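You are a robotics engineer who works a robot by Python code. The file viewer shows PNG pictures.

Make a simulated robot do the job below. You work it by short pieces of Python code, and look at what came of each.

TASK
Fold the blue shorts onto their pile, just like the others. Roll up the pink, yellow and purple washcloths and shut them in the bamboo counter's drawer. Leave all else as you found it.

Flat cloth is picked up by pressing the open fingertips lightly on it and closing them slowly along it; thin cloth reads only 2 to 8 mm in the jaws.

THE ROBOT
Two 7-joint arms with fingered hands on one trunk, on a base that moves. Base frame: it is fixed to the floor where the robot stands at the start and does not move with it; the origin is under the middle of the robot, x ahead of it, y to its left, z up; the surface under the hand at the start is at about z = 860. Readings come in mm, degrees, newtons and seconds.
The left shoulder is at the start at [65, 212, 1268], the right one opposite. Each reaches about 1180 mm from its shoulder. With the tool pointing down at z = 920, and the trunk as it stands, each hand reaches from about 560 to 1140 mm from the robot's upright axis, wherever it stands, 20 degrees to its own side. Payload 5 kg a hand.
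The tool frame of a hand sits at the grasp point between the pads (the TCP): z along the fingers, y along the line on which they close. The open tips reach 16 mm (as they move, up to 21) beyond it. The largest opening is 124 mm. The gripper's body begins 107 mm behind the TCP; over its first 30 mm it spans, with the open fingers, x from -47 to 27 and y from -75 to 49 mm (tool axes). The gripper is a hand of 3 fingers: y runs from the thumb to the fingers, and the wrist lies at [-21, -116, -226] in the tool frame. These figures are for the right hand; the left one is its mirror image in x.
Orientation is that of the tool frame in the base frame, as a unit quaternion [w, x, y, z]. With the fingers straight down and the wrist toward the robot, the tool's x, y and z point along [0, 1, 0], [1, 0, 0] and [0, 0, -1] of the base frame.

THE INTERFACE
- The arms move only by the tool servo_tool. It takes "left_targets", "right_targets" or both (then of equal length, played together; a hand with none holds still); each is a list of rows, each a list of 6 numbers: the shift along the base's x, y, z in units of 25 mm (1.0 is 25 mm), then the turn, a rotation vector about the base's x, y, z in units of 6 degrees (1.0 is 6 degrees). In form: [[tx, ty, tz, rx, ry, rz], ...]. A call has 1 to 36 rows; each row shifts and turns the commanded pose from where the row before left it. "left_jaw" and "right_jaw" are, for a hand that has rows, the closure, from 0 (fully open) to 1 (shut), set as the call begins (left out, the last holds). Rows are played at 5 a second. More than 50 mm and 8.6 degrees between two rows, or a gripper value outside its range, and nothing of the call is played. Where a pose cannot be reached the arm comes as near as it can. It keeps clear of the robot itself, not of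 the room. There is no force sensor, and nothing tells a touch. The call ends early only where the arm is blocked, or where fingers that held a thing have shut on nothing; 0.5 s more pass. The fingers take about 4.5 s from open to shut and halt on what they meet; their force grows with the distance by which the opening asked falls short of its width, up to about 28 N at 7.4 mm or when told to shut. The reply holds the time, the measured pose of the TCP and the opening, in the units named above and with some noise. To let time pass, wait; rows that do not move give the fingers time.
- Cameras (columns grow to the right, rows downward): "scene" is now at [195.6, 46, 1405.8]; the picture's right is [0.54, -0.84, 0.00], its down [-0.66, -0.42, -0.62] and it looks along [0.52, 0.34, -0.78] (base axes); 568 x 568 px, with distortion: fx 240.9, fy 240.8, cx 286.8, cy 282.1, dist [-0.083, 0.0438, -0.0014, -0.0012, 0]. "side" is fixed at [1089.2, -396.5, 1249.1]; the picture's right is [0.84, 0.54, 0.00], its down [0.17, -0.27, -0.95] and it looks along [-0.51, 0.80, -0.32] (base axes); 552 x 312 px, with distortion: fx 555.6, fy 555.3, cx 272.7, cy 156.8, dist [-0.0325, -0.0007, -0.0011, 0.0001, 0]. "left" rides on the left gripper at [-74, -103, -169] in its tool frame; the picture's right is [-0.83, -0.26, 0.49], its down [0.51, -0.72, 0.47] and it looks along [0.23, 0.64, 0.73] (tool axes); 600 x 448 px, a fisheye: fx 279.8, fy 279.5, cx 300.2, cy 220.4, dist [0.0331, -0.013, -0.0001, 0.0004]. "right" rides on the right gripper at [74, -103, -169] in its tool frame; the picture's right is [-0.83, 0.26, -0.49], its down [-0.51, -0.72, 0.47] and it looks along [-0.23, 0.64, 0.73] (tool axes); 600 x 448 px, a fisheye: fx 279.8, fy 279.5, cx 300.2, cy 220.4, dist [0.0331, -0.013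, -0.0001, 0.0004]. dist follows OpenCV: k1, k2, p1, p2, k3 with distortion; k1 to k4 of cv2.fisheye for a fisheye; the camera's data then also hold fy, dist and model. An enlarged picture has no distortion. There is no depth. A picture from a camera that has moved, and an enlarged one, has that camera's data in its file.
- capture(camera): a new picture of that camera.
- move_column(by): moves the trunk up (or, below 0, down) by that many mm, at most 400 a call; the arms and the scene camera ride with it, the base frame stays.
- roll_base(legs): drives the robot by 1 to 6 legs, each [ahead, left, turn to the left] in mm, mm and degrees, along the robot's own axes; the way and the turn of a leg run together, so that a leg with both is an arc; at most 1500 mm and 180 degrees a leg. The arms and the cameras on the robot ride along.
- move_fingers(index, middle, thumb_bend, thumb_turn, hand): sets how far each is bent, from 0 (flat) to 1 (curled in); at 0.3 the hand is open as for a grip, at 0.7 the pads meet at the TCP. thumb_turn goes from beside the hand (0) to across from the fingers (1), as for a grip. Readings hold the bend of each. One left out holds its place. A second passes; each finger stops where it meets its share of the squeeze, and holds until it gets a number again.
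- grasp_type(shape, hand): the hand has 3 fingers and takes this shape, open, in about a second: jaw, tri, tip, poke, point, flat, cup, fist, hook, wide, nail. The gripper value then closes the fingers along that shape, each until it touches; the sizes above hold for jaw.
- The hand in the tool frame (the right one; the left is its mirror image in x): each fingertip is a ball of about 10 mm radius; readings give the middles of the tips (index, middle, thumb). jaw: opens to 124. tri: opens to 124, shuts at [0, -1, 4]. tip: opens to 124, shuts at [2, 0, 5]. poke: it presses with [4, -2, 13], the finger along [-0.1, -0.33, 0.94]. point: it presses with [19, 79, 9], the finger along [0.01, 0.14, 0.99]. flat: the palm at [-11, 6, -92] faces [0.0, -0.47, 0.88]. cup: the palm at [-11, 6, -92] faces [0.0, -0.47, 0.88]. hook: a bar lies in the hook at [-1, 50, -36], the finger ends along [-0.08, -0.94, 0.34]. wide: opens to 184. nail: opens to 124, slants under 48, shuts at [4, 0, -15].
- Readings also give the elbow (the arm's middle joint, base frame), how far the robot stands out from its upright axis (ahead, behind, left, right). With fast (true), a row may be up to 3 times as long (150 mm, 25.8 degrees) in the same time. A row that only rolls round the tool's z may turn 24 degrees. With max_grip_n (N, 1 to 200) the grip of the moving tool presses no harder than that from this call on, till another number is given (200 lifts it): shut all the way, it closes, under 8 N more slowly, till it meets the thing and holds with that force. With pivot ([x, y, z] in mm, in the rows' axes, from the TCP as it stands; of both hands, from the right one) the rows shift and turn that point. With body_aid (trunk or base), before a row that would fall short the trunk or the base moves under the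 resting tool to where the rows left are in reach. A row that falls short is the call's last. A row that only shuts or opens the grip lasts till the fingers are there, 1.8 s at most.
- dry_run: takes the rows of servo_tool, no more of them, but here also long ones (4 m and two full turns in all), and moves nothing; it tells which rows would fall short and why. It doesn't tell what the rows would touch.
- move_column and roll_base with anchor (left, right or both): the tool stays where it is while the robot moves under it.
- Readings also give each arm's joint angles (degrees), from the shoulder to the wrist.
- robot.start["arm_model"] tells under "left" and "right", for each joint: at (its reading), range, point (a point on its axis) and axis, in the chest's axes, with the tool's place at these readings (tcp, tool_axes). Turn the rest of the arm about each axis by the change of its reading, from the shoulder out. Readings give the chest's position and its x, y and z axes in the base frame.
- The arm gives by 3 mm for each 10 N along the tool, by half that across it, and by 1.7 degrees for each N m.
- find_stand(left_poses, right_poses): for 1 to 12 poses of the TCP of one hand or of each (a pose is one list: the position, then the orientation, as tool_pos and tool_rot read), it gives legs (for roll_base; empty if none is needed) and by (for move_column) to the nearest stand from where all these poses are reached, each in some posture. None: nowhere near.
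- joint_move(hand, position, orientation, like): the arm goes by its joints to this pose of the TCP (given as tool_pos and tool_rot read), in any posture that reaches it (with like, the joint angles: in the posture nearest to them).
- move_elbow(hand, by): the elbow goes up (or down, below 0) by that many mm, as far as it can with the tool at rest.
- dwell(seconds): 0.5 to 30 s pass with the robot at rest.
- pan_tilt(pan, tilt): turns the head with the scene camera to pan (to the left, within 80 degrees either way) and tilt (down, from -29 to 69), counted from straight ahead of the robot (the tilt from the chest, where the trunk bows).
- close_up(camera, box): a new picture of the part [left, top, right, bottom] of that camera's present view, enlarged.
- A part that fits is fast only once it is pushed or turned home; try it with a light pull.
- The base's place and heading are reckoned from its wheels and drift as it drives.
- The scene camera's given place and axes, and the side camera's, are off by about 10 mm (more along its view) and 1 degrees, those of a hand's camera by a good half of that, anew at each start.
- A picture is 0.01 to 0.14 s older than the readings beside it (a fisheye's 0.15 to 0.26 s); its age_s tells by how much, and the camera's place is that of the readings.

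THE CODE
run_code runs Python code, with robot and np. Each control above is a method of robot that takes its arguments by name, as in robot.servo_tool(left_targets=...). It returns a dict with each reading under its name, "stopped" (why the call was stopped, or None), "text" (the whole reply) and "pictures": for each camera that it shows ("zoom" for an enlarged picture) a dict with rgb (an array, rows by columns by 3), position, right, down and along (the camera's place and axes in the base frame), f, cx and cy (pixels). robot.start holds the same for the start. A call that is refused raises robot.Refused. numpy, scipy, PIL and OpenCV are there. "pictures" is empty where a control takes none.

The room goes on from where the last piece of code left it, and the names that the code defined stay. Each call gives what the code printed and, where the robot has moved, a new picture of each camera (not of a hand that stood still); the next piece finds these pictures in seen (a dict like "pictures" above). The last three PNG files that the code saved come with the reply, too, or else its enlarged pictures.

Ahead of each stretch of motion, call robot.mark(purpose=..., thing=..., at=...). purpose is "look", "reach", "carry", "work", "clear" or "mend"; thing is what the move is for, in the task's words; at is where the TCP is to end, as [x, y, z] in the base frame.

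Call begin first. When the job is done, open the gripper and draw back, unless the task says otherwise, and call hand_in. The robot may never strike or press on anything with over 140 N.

Request:
begin()

```text
The code runs in /workdir/runs/start0.
clock: 0.0
left_tool_pos: [527.0, 438.5, 1066.4]
left_tool_rot: [0.001, 0.708, 0.707, -0.002]
left_opening: 123.5
left_shape: jaw
left_bend: [0.3, 0.3, 0.3, 0.97]
left_fingertips: [[-9.4, 70.5, 3.4], [15.7, 70.4, 5.0], [-0.2, -72.2, 1.9]]
left_joint angles: [22.5, 60.4, 24.2, 134.0, 61.3, -93.0, 27.3]
left_elbow: [89.0, 635.0, 1043.0]
right_tool_pos: [694.9, -56.8, 1018.5]
right_tool_rot: [0.004, 0.708, 0.706, 0.001]
right_opening: 123.9
right_shape: jaw
right_bend: [0.3, 0.3, 0.3, 0.97]
right_fingertips: [[9.3, 70.3, 4.2], [-16.3, 71.5, 3.8], [0.4, -72.1, 2.4]]
right_joint angles: [87.4, 36.2, -61.0, 118.9, 39.6, -97.4, 65.6]
right_elbow: [431.8, -468.9, 1098.0]
trunk travel left (down, up): [-460.0, 104.0]
robot x, y, heading: [2.5, 3.2, 0.3]
stands out: [790.0, 260.0, 730.0, 560.0]
chest position: [46.8, 0.1, 1276.0]
chest axes: [[0.9087, 0.0, -0.4174], [0.0, 1.0, 0.0], [0.4174, 0.0, 0.9087]]
head pan, tilt: [32.8, 51.5]
at 0 s; pictures: scene, right, left, side
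```

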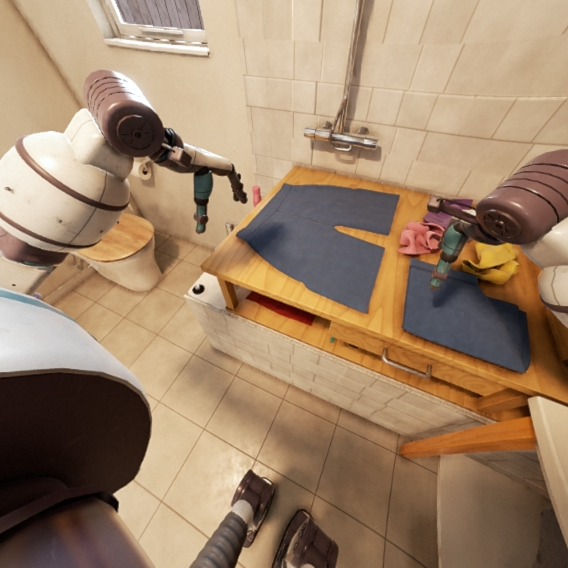

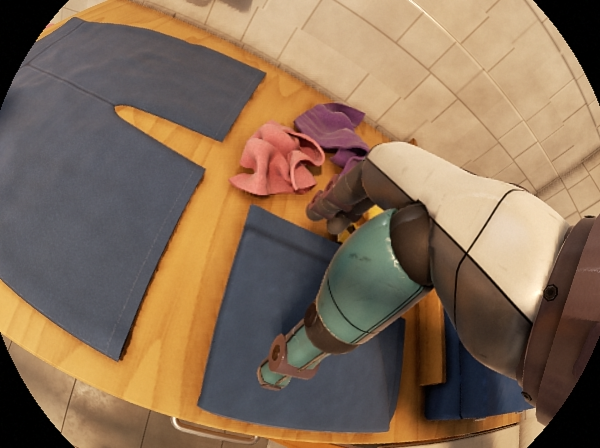

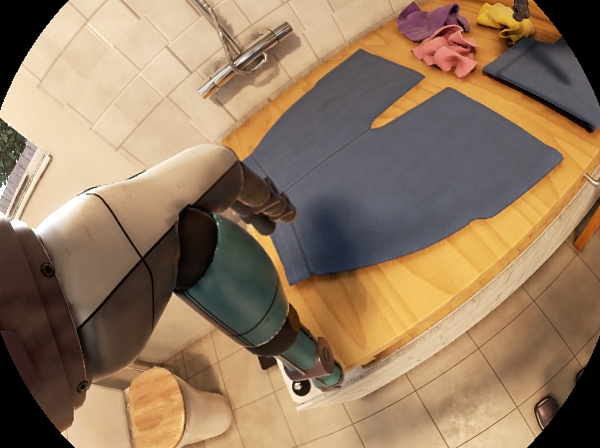

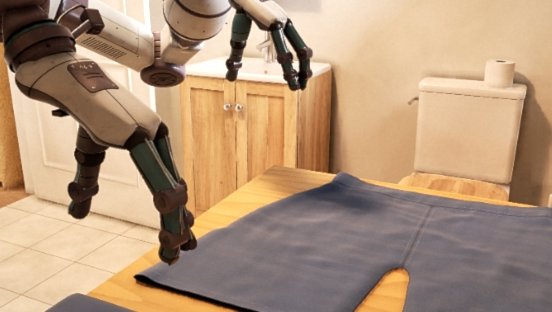

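```python
import numpy as np, cv2
from PIL import Image
print(robot.start.keys())
for k,v in robot.start.items():
    if k not in('pictures','text'): print(k,v)
for k,v in robot.start['pictures'].items():
    print(k,{a:b for a,b in v.items() if a!='rgb'})
r=robot.close_up(camera='scene',box=[370,170,568,420])
print(r['text'])
print({a:b for a,b in r['pictures']['zoom'].items() if a!='rgb'}, r['pictures']['zoom']['rgb'].shape)
r=robot.close_up(camera='scene',box=[190,150,420,380])
r=robot.close_up(camera='right',box=[180,180,560,448])
```

```text
dict_keys(['stopped', 'text', 'clock', 'left_tool_pos', 'left_tool_rot', 'left_opening', 'left_shape', 'left_bend', 'left_fingertips', 'left_joint angles', 'left_elbow', 'right_tool_pos', 'right_tool_rot', 'right_opening', 'right_shape', 'right_bend', 'right_fingertips', 'right_joint angles', 'right_elbow', 'trunk travel left (down, up)', 'robot x, y, heading', 'stands out', 'chest position', 'chest axes', 'head pan, tilt', 'pictures', 'arm_model'])
stopped None
clock 0.0
left_tool_pos [527.0, 438.5, 1066.4]
left_tool_rot [0.001, 0.708, 0.707, -0.002]
left_opening 123.5
left_shape jaw
left_bend [0.3, 0.3, 0.3, 0.97]
left_fingertips [[-9.4, 70.5, 3.4], [15.7, 70.4, 5.0], [-0.2, -72.2, 1.9]]
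left_joint angles [22.5, 60.4, 24.2, 134.0, 61.3, -93.0, 27.3]
left_elbow [89.0, 635.0, 1043.0]
right_tool_pos [694.9, -56.8, 1018.5]
right_tool_rot [0.004, 0.708, 0.706, 0.001]
right_opening 123.9
right_shape jaw
right_bend [0.3, 0.3, 0.3, 0.97]
right_fingertips [[9.3, 70.3, 4.2], [-16.3, 71.5, 3.8], [0.4, -72.1, 2.4]]
right_joint angles [87.4, 36.2, -61.0, 118.9, 39.6, -97.4, 65.6]
right_elbow [431.8, -468.9, 1098.0]
trunk travel left (down, up) [-460.0, 104.0]
robot x, y, heading [2.5, 3.2, 0.3]
stands out [790.0, 260.0, 730.0, 560.0]
chest position [46.8, 0.1, 1276.0]
chest axes [[0.9087, 0.0, -0.4174], [0.0, 1.0, 0.0], [0.4174, 0.0, 0.9087]]
head pan, tilt [32.8, 51.5]
arm_model {'left': {'at': [22.54, 60.37, 24.24, 133.96, 61.25, -92.96, 27.29], 'range': [[-66.0, 170.0], [-23.0, 147.0], [-147.0, 147.0], [2.0, 144.0], [-164.0, 164.0], [-115.0, 115.0], [-172.0, 172.0]], 'point': [[20.0, 127.9, 0.0], [20.0, 211.7, 0.0], [47.2, 336.5, -65.5], [136.0, 634.9, -194.1], [211.6, 597.8, -75.1], [324.6, 460.5, 166.9], [373.0, 460.3, 140.7]], 'axis': [[0.0, -1.0, 0.0], [0.9236, 0.0, 0.3833], [-0.1895, -0.8692, 0.4567], [0.683, -0.4508, -0.5747], [-0.3762, 0.4572, -0.8059], [-0.2204, -0.889, -0.4015], [-0.8793, 0.0029, 0.4762]], 'slides': [False, False, False, False, False, False, False], 'tcp': [523.6, 438.4, 10.0], 'tool_axes': [[0.0023, 1.0, -0.0018], [0.9095, -0.0013, 0.4157], [0.4157, -0.0026, -0.9095]]}, 'right': {'at': [87.41, 36.25, -61.01, 118.86, 39.57, -97.43, 65.59], 'range': [[-66.0, 170.0], [-23.0, 147.0], [-147.0, 147.0], [2.0, 144.0], [-164.0, 164.0], [-115.0, 115.0], [-172.0, 172.0]], 'point': [[20.0, -128.0, 0.0], [20.0, -211.7, 0.0], [135.6, -296.6, -5.2], [424.8, -469.3, -0.9], [471.1, -348.0, 65.5], [496.0, -76.8, 192.0], [544.5, -77.1, 166.2]], 'axis': [[0.0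, -1.0, 0.0], [-0.0451, 0.0, -0.999], [0.8057, -0.5912, -0.0364], [-0.2468, -0.3909, 0.8867], [0.0827, 0.9032, 0.4212], [0.4248, -0.4143, 0.8049], [0.8832, -0.0053, -0.4689]], 'slides': [False, False, False, False, False, False, False], 'tcp': [696.4, -56.7, 36.6], 'tool_axes': [[0.0053, 1.0, -0.0014], [0.906, -0.0042, 0.4232], [0.4232, -0.0035, -0.906]]}}
scene {'position': array([ 195.6,   46. , 1405.8]), 'right': array([ 0.5411, -0.8409,  0.    ]), 'down': array([-0.658 , -0.4234, -0.6228]), 'along': array([ 0.5237,  0.337 , -0.7824]), 'f': 240.9, 'cx': 286.8, 'cy': 282.1, 'fy': 240.8, 'dist': array([-0.083 ,  0.0438, -0.0014, -0.0012,  0.    ]), 'model': 'radial', 'age_s': 0.039}
right {'position': array([ 591.9,   18.8, 1185.8]), 'right': array([ 0.2544, -0.8304,  0.4957]), 'down': array([-0.7212, -0.5043, -0.4747]), 'along': array([ 0.6443, -0.2367, -0.7272]), 'f': 279.8, 'cx': 300.2, 'cy': 220.4, 'fy': 279.5, 'dist': array([ 0.0331, -0.013 , -0.0001,  0.0004]), 'model': 'fisheye', 'age_s': 0.22}
left {'position': array([ 424. ,  364.2, 1237.2]), 'right': array([-0.2645, -0.8303, -0.4906]), 'down': array([-0.7214,  0.5079, -0.4708]), 'along': array([ 0.6401,  0.2294, -0.7333]), 'f': 279.8, 'cx': 300.2, 'cy': 220.4, 'fy': 279.5, 'dist': array([ 0.0331, -0.013 , -0.0001,  0.0004]), 'model': 'fisheye', 'age_s': 0.226}
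side {'position': array([1089.2, -396.5, 1249.1]), 'right': array([0.8417, 0.54  , 0.    ]), 'down': array([ 0.1711, -0.2666, -0.9485]), 'along': array([-0.5122,  0.7983, -0.3168]), 'f': 555.6, 'cx': 272.7, 'cy': 156.8, 'fy': 555.3, 'dist': array([-0.0325, -0.0007, -0.0011,  0.0001,  0.    ]), 'model': 'radial', 'age_s': 0.066}
2.18 times; it has an f, cx and cy of its own
{'position': array([ 195.6,   46. , 1405.8]), 'right': array([ 0.5411, -0.8409,  0.    ]), 'down': array([-0.658 , -0.4234, -0.6228]), 'along': array([ 0.5237,  0.337 , -0.7824]), 'f': 524.5, 'cx': -76.7, 'cy': 253.4, 'age_s': 0.039} (568, 568, 3)
at 0 s; pictures: 002_zoom.png, 003_zoom.png, 004_zoom.png
```

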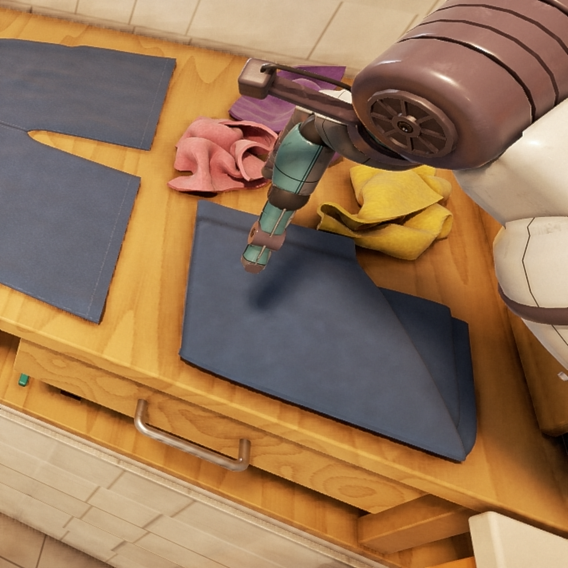

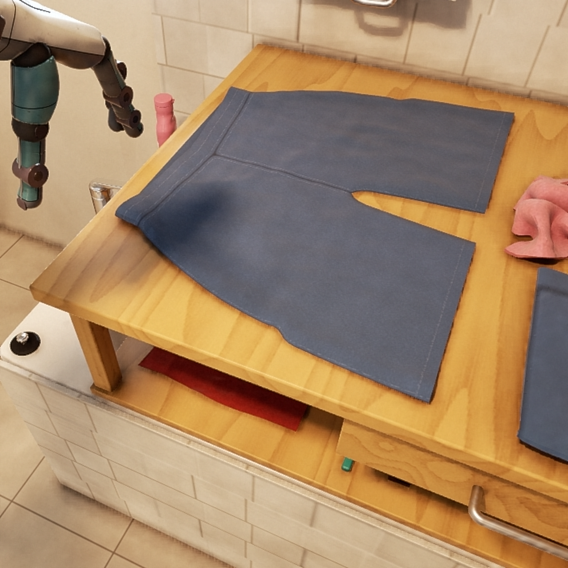

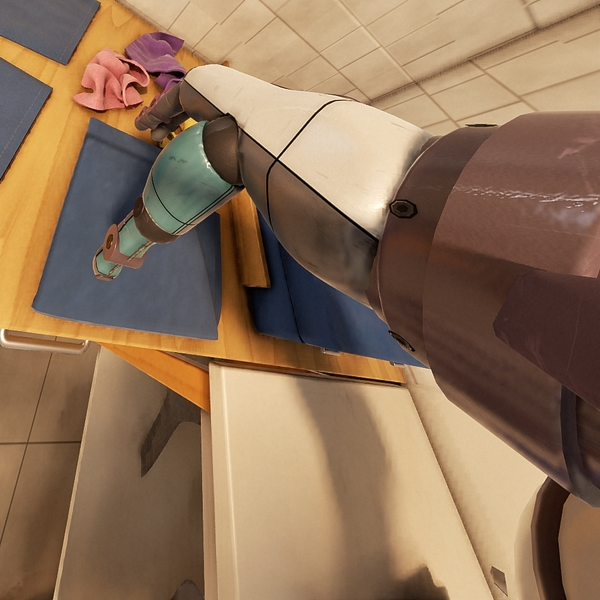

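```python
from scipy.spatial.transform import Rotation as Rot
def proj(p,P):
    P=np.asarray(P,float); d=P-p['position']
    x=d@p['right']; y=d@p['down']; z=d@p['along']
    m=p.get('model'); fy=p.get('fy',p['f'])
    if m=='fisheye':
        r=np.hypot(x,y); th=np.arctan2(r,z); k=p['dist']
        td=th*(1+k[0]*th**2+k[1]*th**4+k[2]*th**6+k[3]*th**8)
        s=td/np.maximum(r,1e-9); u=x*s; v=y*s
        bad=th>1.45
    else:
        bad=z<=1
        z=np.maximum(z,1); a=x/z; b=y/z
        if m=='radial':
            k=p['dist']; r2=a*a+b*b; f=1+k[0]*r2+k[1]*r2**2+k[4]*r2**3
            u=a*f+2*k[2]*a*b+k[3]*(r2+2*a*a); v=b*f+k[2]*(r2+2*b*b)+2*k[3]*a*b
        else: u,v=a,b
    U=np.stack([u*p['f']+p['cx'],v*fy+p['cy']],-1)
    U=np.where(np.asarray(bad)[...,None],-1e4,U)
    return U
def ray(p,uv):
    uv=np.asarray(uv,float).reshape(-1,2); fy=p.get('fy',p['f'])
    K=np.array([[p['f'],0,p['cx']],[0,fy,p['cy']],[0,0,1.]])
    m=p.get('model')
    if m=='fisheye': n=cv2.fisheye.undistortPoints(uv[:,None],K,np.array(p['dist'],float))[:,0]
    elif m=='radial': n=cv2.undistortPointsIter(uv[:,None],K,np.array(p['dist'],float),None,None,(3,100,1e-9))[:,0]
    else: n=(uv-[p['cx'],p['cy']])/[p['f'],fy]
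    d=n[:,:1]*p['right']+n[:,1:]*p['down']+p['along']
    return d/np.linalg.norm(d,axis=1,keepdims=True)
def onz(p,uv,z=860):
    d=ray(p,uv); t=(z-p['position'][2])/d[:,2]
    return np.round(p['position']+d*t[:,None],1)
def tri(*obs):
    A=np.zeros((3,3)); b=np.zeros(3); L=[]
    for p,uv in obs:
        d=ray(p,uv)[0]; M=np.eye(3)-np.outer(d,d); A+=M; b+=M@p['position']; L.append((M,p['position']))
    X=np.linalg.solve(A,b)
    return np.round(X,1),[round(float(np.linalg.norm(M@(X-o))),1) for M,o in L]
def top(p,z=860,xr=(450,1200),yr=(-600,700),s=1.0,grid=50,name=None):
    # image: up = +x, left = +y
    xs=np.arange(xr[1],xr[0],-1/s); ys=np.arange(yr[1],yr[0],-1/s)
    X,Y=np.meshgrid(xs,ys,indexing='ij')
    U=proj(p,np.stack([X,Y,np.full_like(X,z)],-1)).astype(np.float32)
    im=cv2.remap(np.ascontiguousarray(p['rgb']),U[...,0],U[...,1],cv2.INTER_CUBIC)
    if grid:
        ov=im.copy()
        for x in range(int(np.ceil(xr[0]/grid))*grid,xr[1]+1,grid):
            r=int(round((xr[1]-x)*s)); cv2.line(ov,(0,r),(im.shape[1],r),(255,255,255),1)
        for y in range(int(np.ceil(yr[0]/grid))*grid,yr[1]+1,grid):
            c=int(round((yr[1]-y)*s)); cv2.line(ov,(c,0),(c,im.shape[0]),(255,255,255),1)
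        im=cv2.addWeighted(ov,0.25,im,0.75,0)
        for x in range(int(np.ceil(xr[0]/grid))*grid,xr[1]+1,grid):
            r=int(round((xr[1]-x)*s)); cv2.putText(im,str(x),(2,r+4),0,0.4,(0,255,0),1)
        for y in range(int(np.ceil(yr[0]/grid))*grid,yr[1]+1,grid):
            c=int(round((yr[1]-y)*s)); cv2.putText(im,str(y),(c-14,12),0,0.4,(0,255,0),1)
    if name: Image.fromarray(im).save(name)
    return im
S0=robot.start['pictures']
top(S0['scene'],name='a.png');top(S0['right'],name='b.png');top(S0['left'],name='c.png')
```

```text
at 0 s; pictures: a.png, b.png, c.png
```

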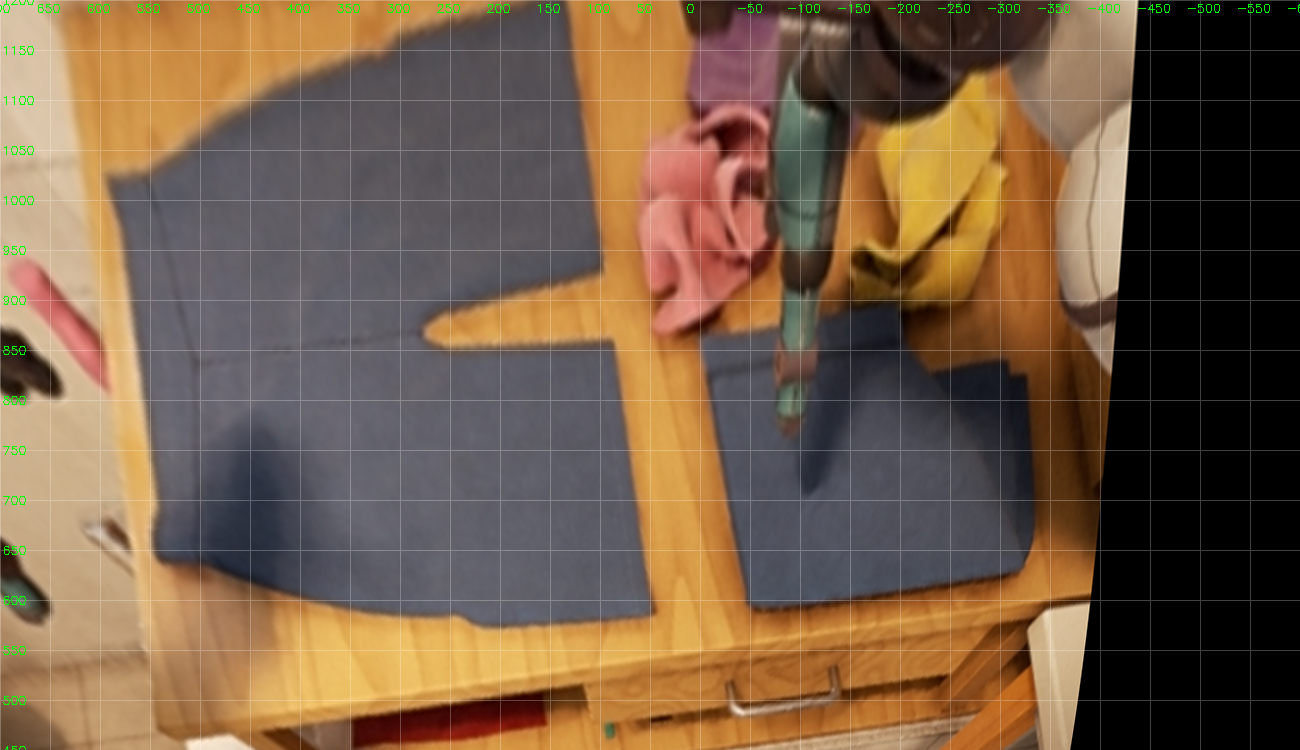

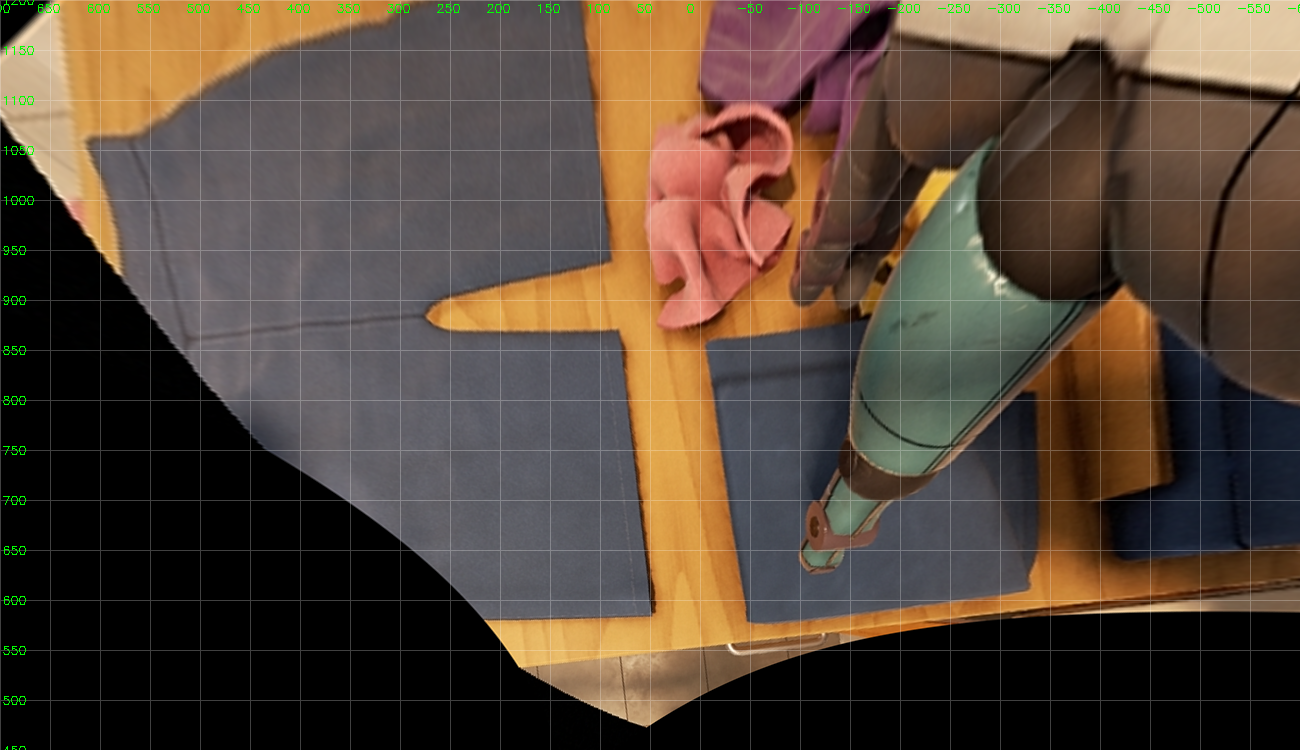

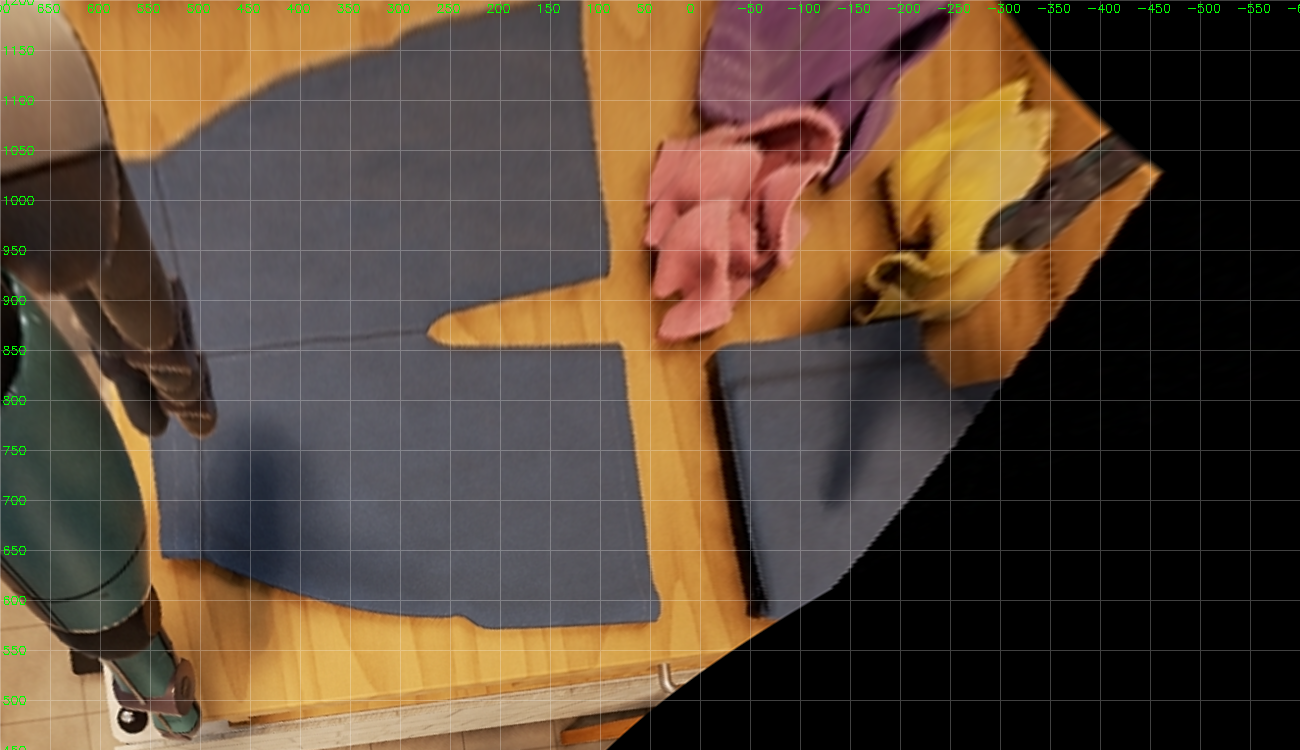

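```python
Z1=robot.close_up(camera='left',box=[470,20,600,150])['pictures']['zoom']
Z2=robot.close_up(camera='scene',box=[440,280,550,390])['pictures']['zoom']
Z3=robot.close_up(camera='right',box=[340,280,540,448])['pictures']['zoom']
```

```text
at 0 s; pictures: 005_zoom.png, 006_zoom.png, 007_zoom.png
```

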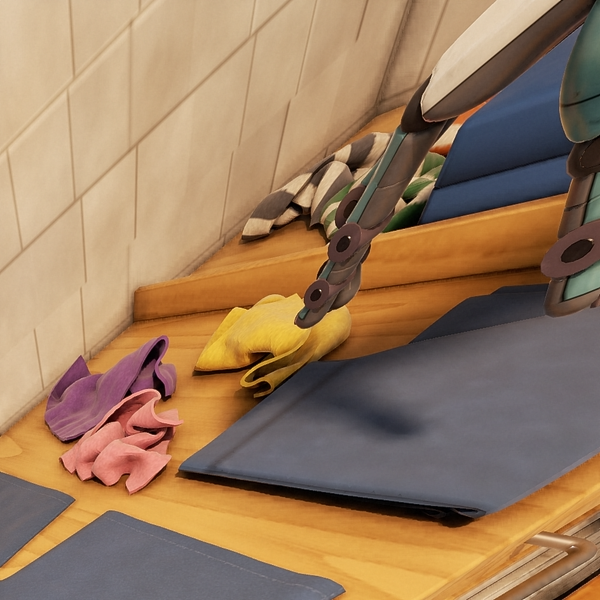

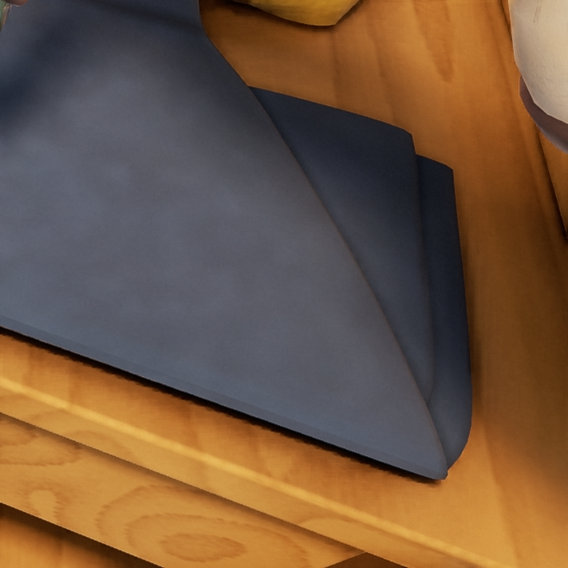

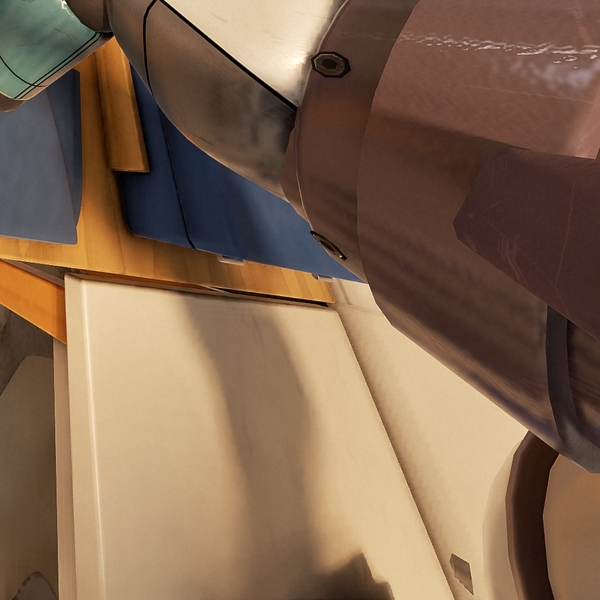

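```python
robot.mark(purpose='look',thing='counter, pile and drawer',at=[695,-57,1018])
r=robot.pan_tilt(pan=-20,tilt=45)
print(r['text'])
```

```text
clock: 1.6
left_tool_pos: [527.0, 438.5, 1066.4]
left_tool_rot: [0.001, 0.708, 0.707, -0.002]
left_opening: 123.5
left_shape: jaw
left_bend: [0.3, 0.3, 0.3, 0.97]
left_fingertips: [[-9.4, 70.5, 3.4], [15.7, 70.4, 5.0], [-0.2, -72.2, 1.9]]
left_joint angles: [22.5, 60.4, 24.2, 134.0, 61.3, -93.0, 27.3]
left_elbow: [89.0, 635.0, 1043.0]
right_tool_pos: [694.9, -56.8, 1018.5]
right_tool_rot: [0.004, 0.708, 0.706, 0.001]
right_opening: 123.9
right_shape: jaw
right_bend: [0.3, 0.3, 0.3, 0.97]
right_fingertips: [[9.3, 70.3, 4.2], [-16.3, 71.5, 3.8], [0.4, -72.1, 2.4]]
right_joint angles: [87.4, 36.2, -61.0, 118.9, 39.6, -97.4, 65.6]
right_elbow: [431.8, -468.9, 1098.0]
trunk travel left (down, up): [-460.0, 104.0]
robot x, y, heading: [2.5, 3.2, 0.3]
stands out: [790.0, 260.0, 730.0, 560.0]
chest position: [46.8, 0.1, 1276.0]
chest axes: [[0.9087, 0.0, -0.4174], [0.0, 1.0, 0.0], [0.4174, 0.0, 0.9087]]
head pan, tilt: [-20.1, 44.9]
at 2 s; pictures: scene, side
```

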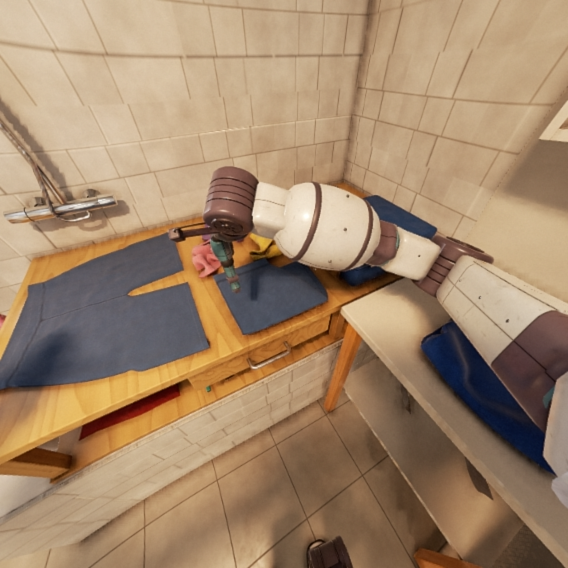

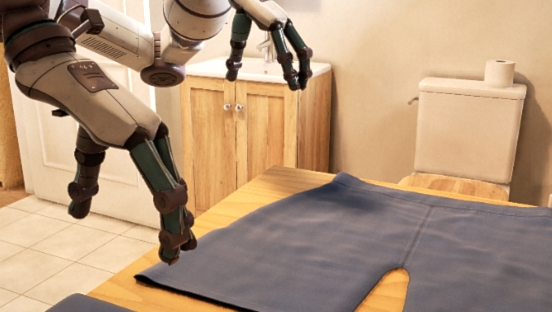

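```python
S1=dict(seen)
Z4=robot.close_up(camera='scene',box=[390,280,568,490])['pictures']['zoom']
Z5=robot.close_up(camera='scene',box=[170,240,370,420])['pictures']['zoom']
Z6=robot.close_up(camera='scene',box=[310,170,450,310])['pictures']['zoom']
```

```text
at 2 s; pictures: 010_zoom.png, 011_zoom.png, 012_zoom.png
```

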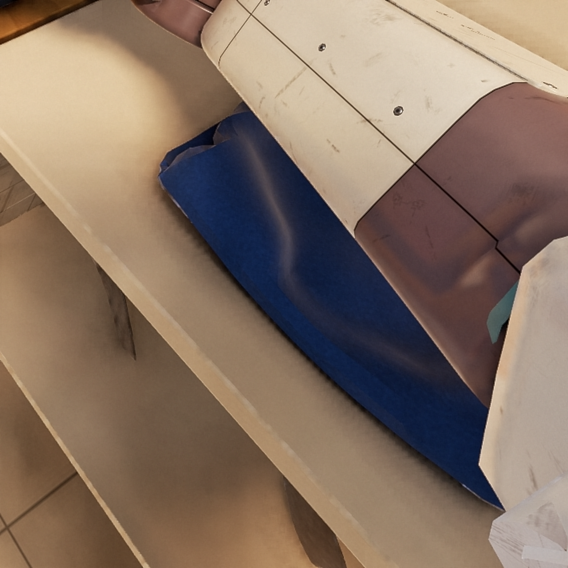

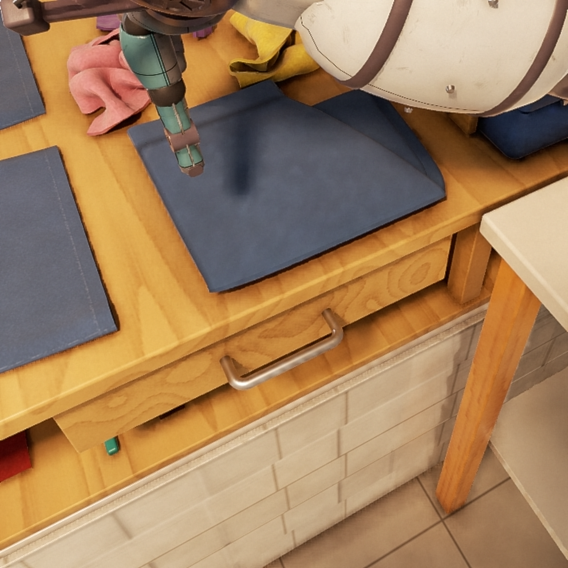

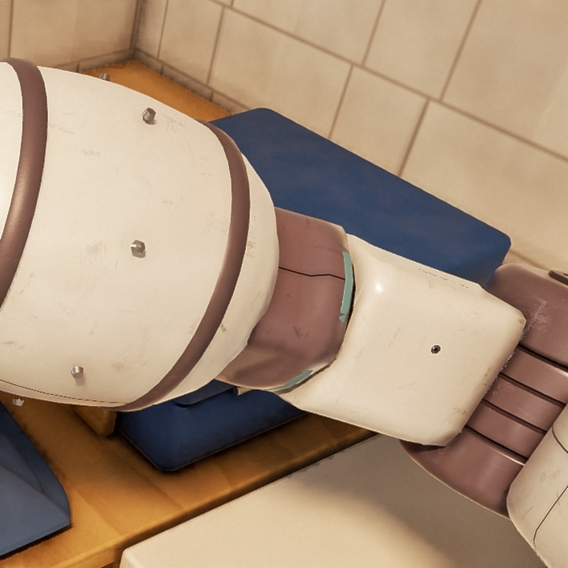

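```python
Z7=robot.close_up(camera='side',box=[120,240,250,312])['pictures']['zoom']
Z8=robot.close_up(camera='side',box=[30,255,150,312])['pictures']['zoom']
Z9=robot.close_up(camera='left',box=[535,85,600,150])['pictures']['zoom']
```

```text
at 2 s; pictures: 013_zoom.png, 014_zoom.png, 015_zoom.png
```

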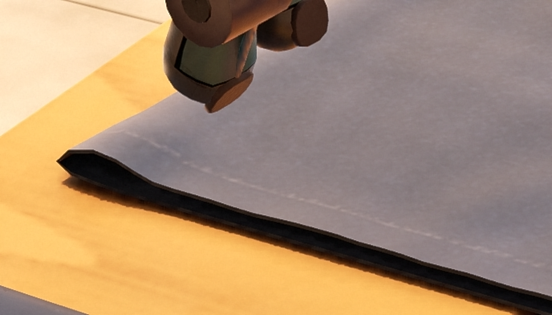

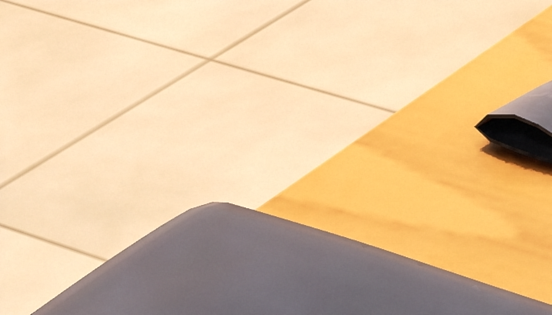

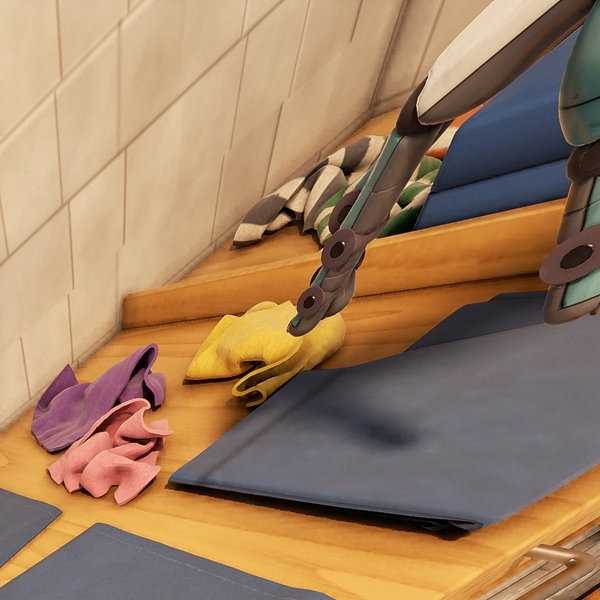

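```python
Z7=robot.close_up(camera='left',box=[560,105,598,135])['pictures']['zoom']
Z8=robot.close_up(camera='right',box=[180,330,290,440])['pictures']['zoom']
top(S1['scene'],xr=(350,1450),yr=(-700,750),s=0.8,name='a.png')
```

```text
at 2 s; pictures: a.png
```

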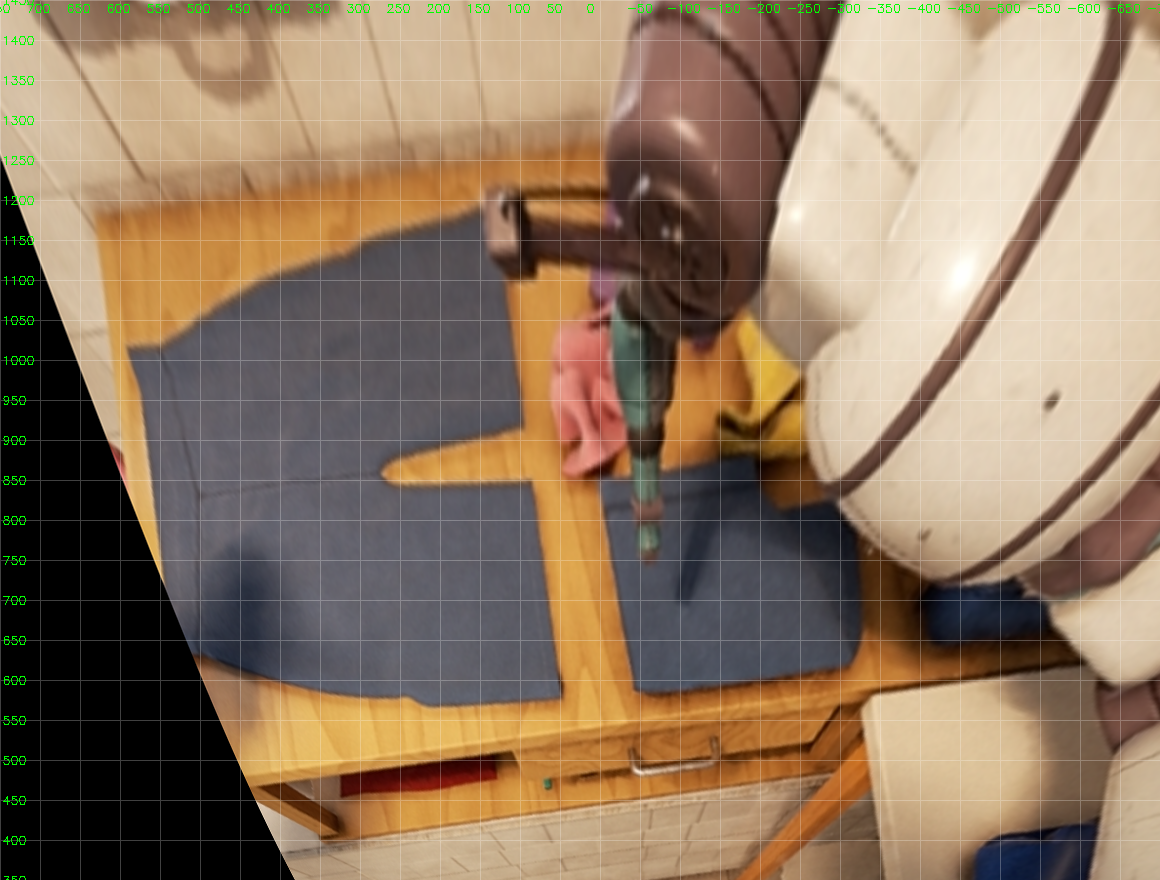

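```python
def save(p,name,gain=1.0,gamma=1.0,scale=1):
    im=p['rgb'] if isinstance(p,dict) else p
    im=(255*np.clip(gain*(im/255.)**gamma,0,1)).astype(np.uint8)
    if scale!=1: im=cv2.resize(im,None,fx=scale,fy=scale,interpolation=cv2.INTER_CUBIC)
    Image.fromarray(im).save(name)
save(Z7,'a.png',gamma=0.6);save(Z8,'b.png',gamma=0.6);save(Z2,'c.png',gamma=0.6)
```

```text
at 2 s; pictures: a.png, b.png, c.png
```

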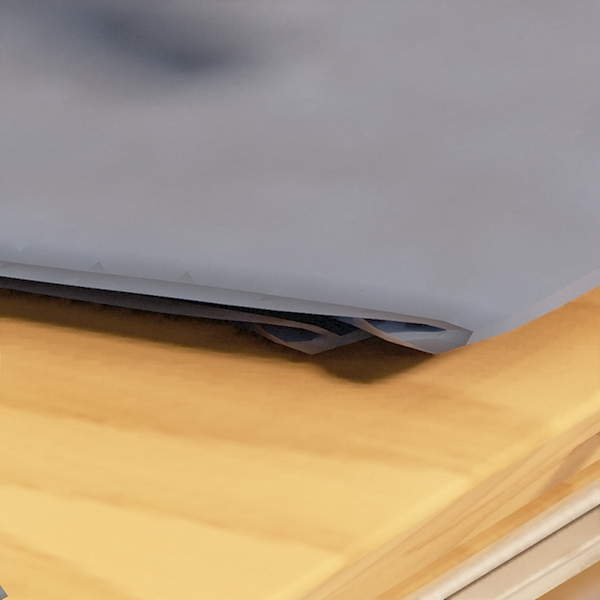

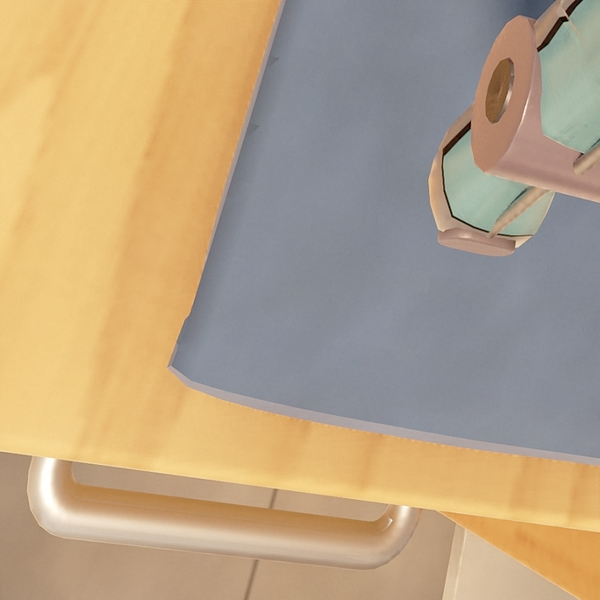

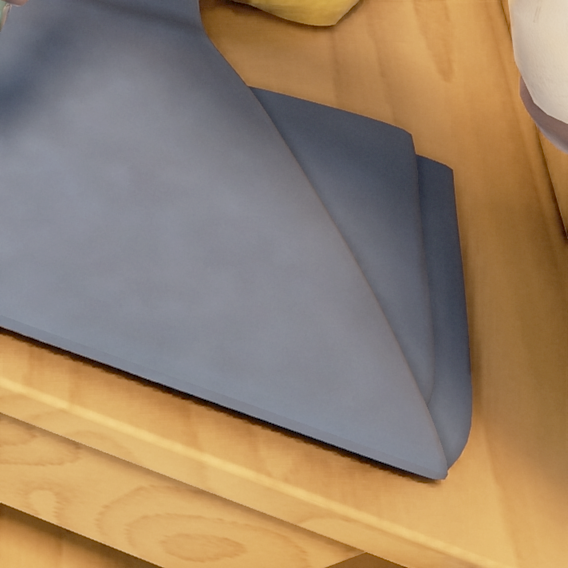

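```python
CUR={c:robot.capture(camera=c)['pictures'][c] for c in ('scene','left','right','side')}
def zoom3(cam,P,R=45,cur=None):
    p=(cur or CUR)[cam]; P=np.array(P,float)
    U=proj(p,P+np.array([[a,b,0] for a in(-R,R) for b in(-R,R)]))
    H,W=p['rgb'].shape[:2]
    l,t=np.floor(U.min(0)); r_,b=np.ceil(U.max(0))
    l=max(l,0);t=max(t,0);r_=min(r_,W);b=min(b,H)
    if r_-l<6 or b-t<6: return None
    try: return robot.close_up(camera=cam,box=[int(l),int(t),int(r_),int(b)])['pictures']['zoom']
    except Exception as e: print(cam,e); return None
def patch(p,P,R=40,s=3,lab=''):
    if p is None: return np.zeros((2*R*s,2*R*s,3),np.uint8)
    im=top(p,z=P[2],xr=(P[0]-R,P[0]+R),yr=(P[1]-R,P[1]+R),s=s,grid=0)[:2*R*s,:2*R*s].copy()
    im=(255*(im/255.)**0.7).astype(np.uint8)
    for k in range(0,2*R*s,10*s):
        cv2.line(im,(k,0),(k,5),(0,255,0),1);cv2.line(im,(0,k),(5,k),(0,255,0),1)
    cv2.drawMarker(im,(R*s,R*s),(255,0,0),0,8,1)
    cv2.putText(im,lab,(8,20),0,0.45,(0,255,0),1)
    return im
PTS={'hemNO':[585,46,860],'hemNI':[860,84,860],'hemFI':[930,92,860],'crotch':[870,272,860],'waistF':[1035,595,860],'waistN':[645,542,860],'hemFO':[1205,125,860],'pileNL':[585,-50,860],'pileFL':[858,-8,860],'pileNR':[620,-320,860],'pileFR':[890,-200,860],'pileH':[825,-320,860]}
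ZP={}
rows=[]
for n,P in PTS.items():
    row=[]
    for c in ('scene','left','right','side'):
        ZP[n,c]=zoom3(c,P); row.append(patch(ZP[n,c],P,lab=n+' '+c))
    ZP[n,'s0']=S0['scene']; row.append(patch(S0['scene'],P,lab=n+' s0'))
    rows.append(np.hstack(row))
for i,f in enumerate(('a.png','b.png','c.png')): Image.fromarray(np.vstack(rows[4*i:4*i+4])).save(f)
```

```text
at 2 s; pictures: a.png, b.png, c.png
```

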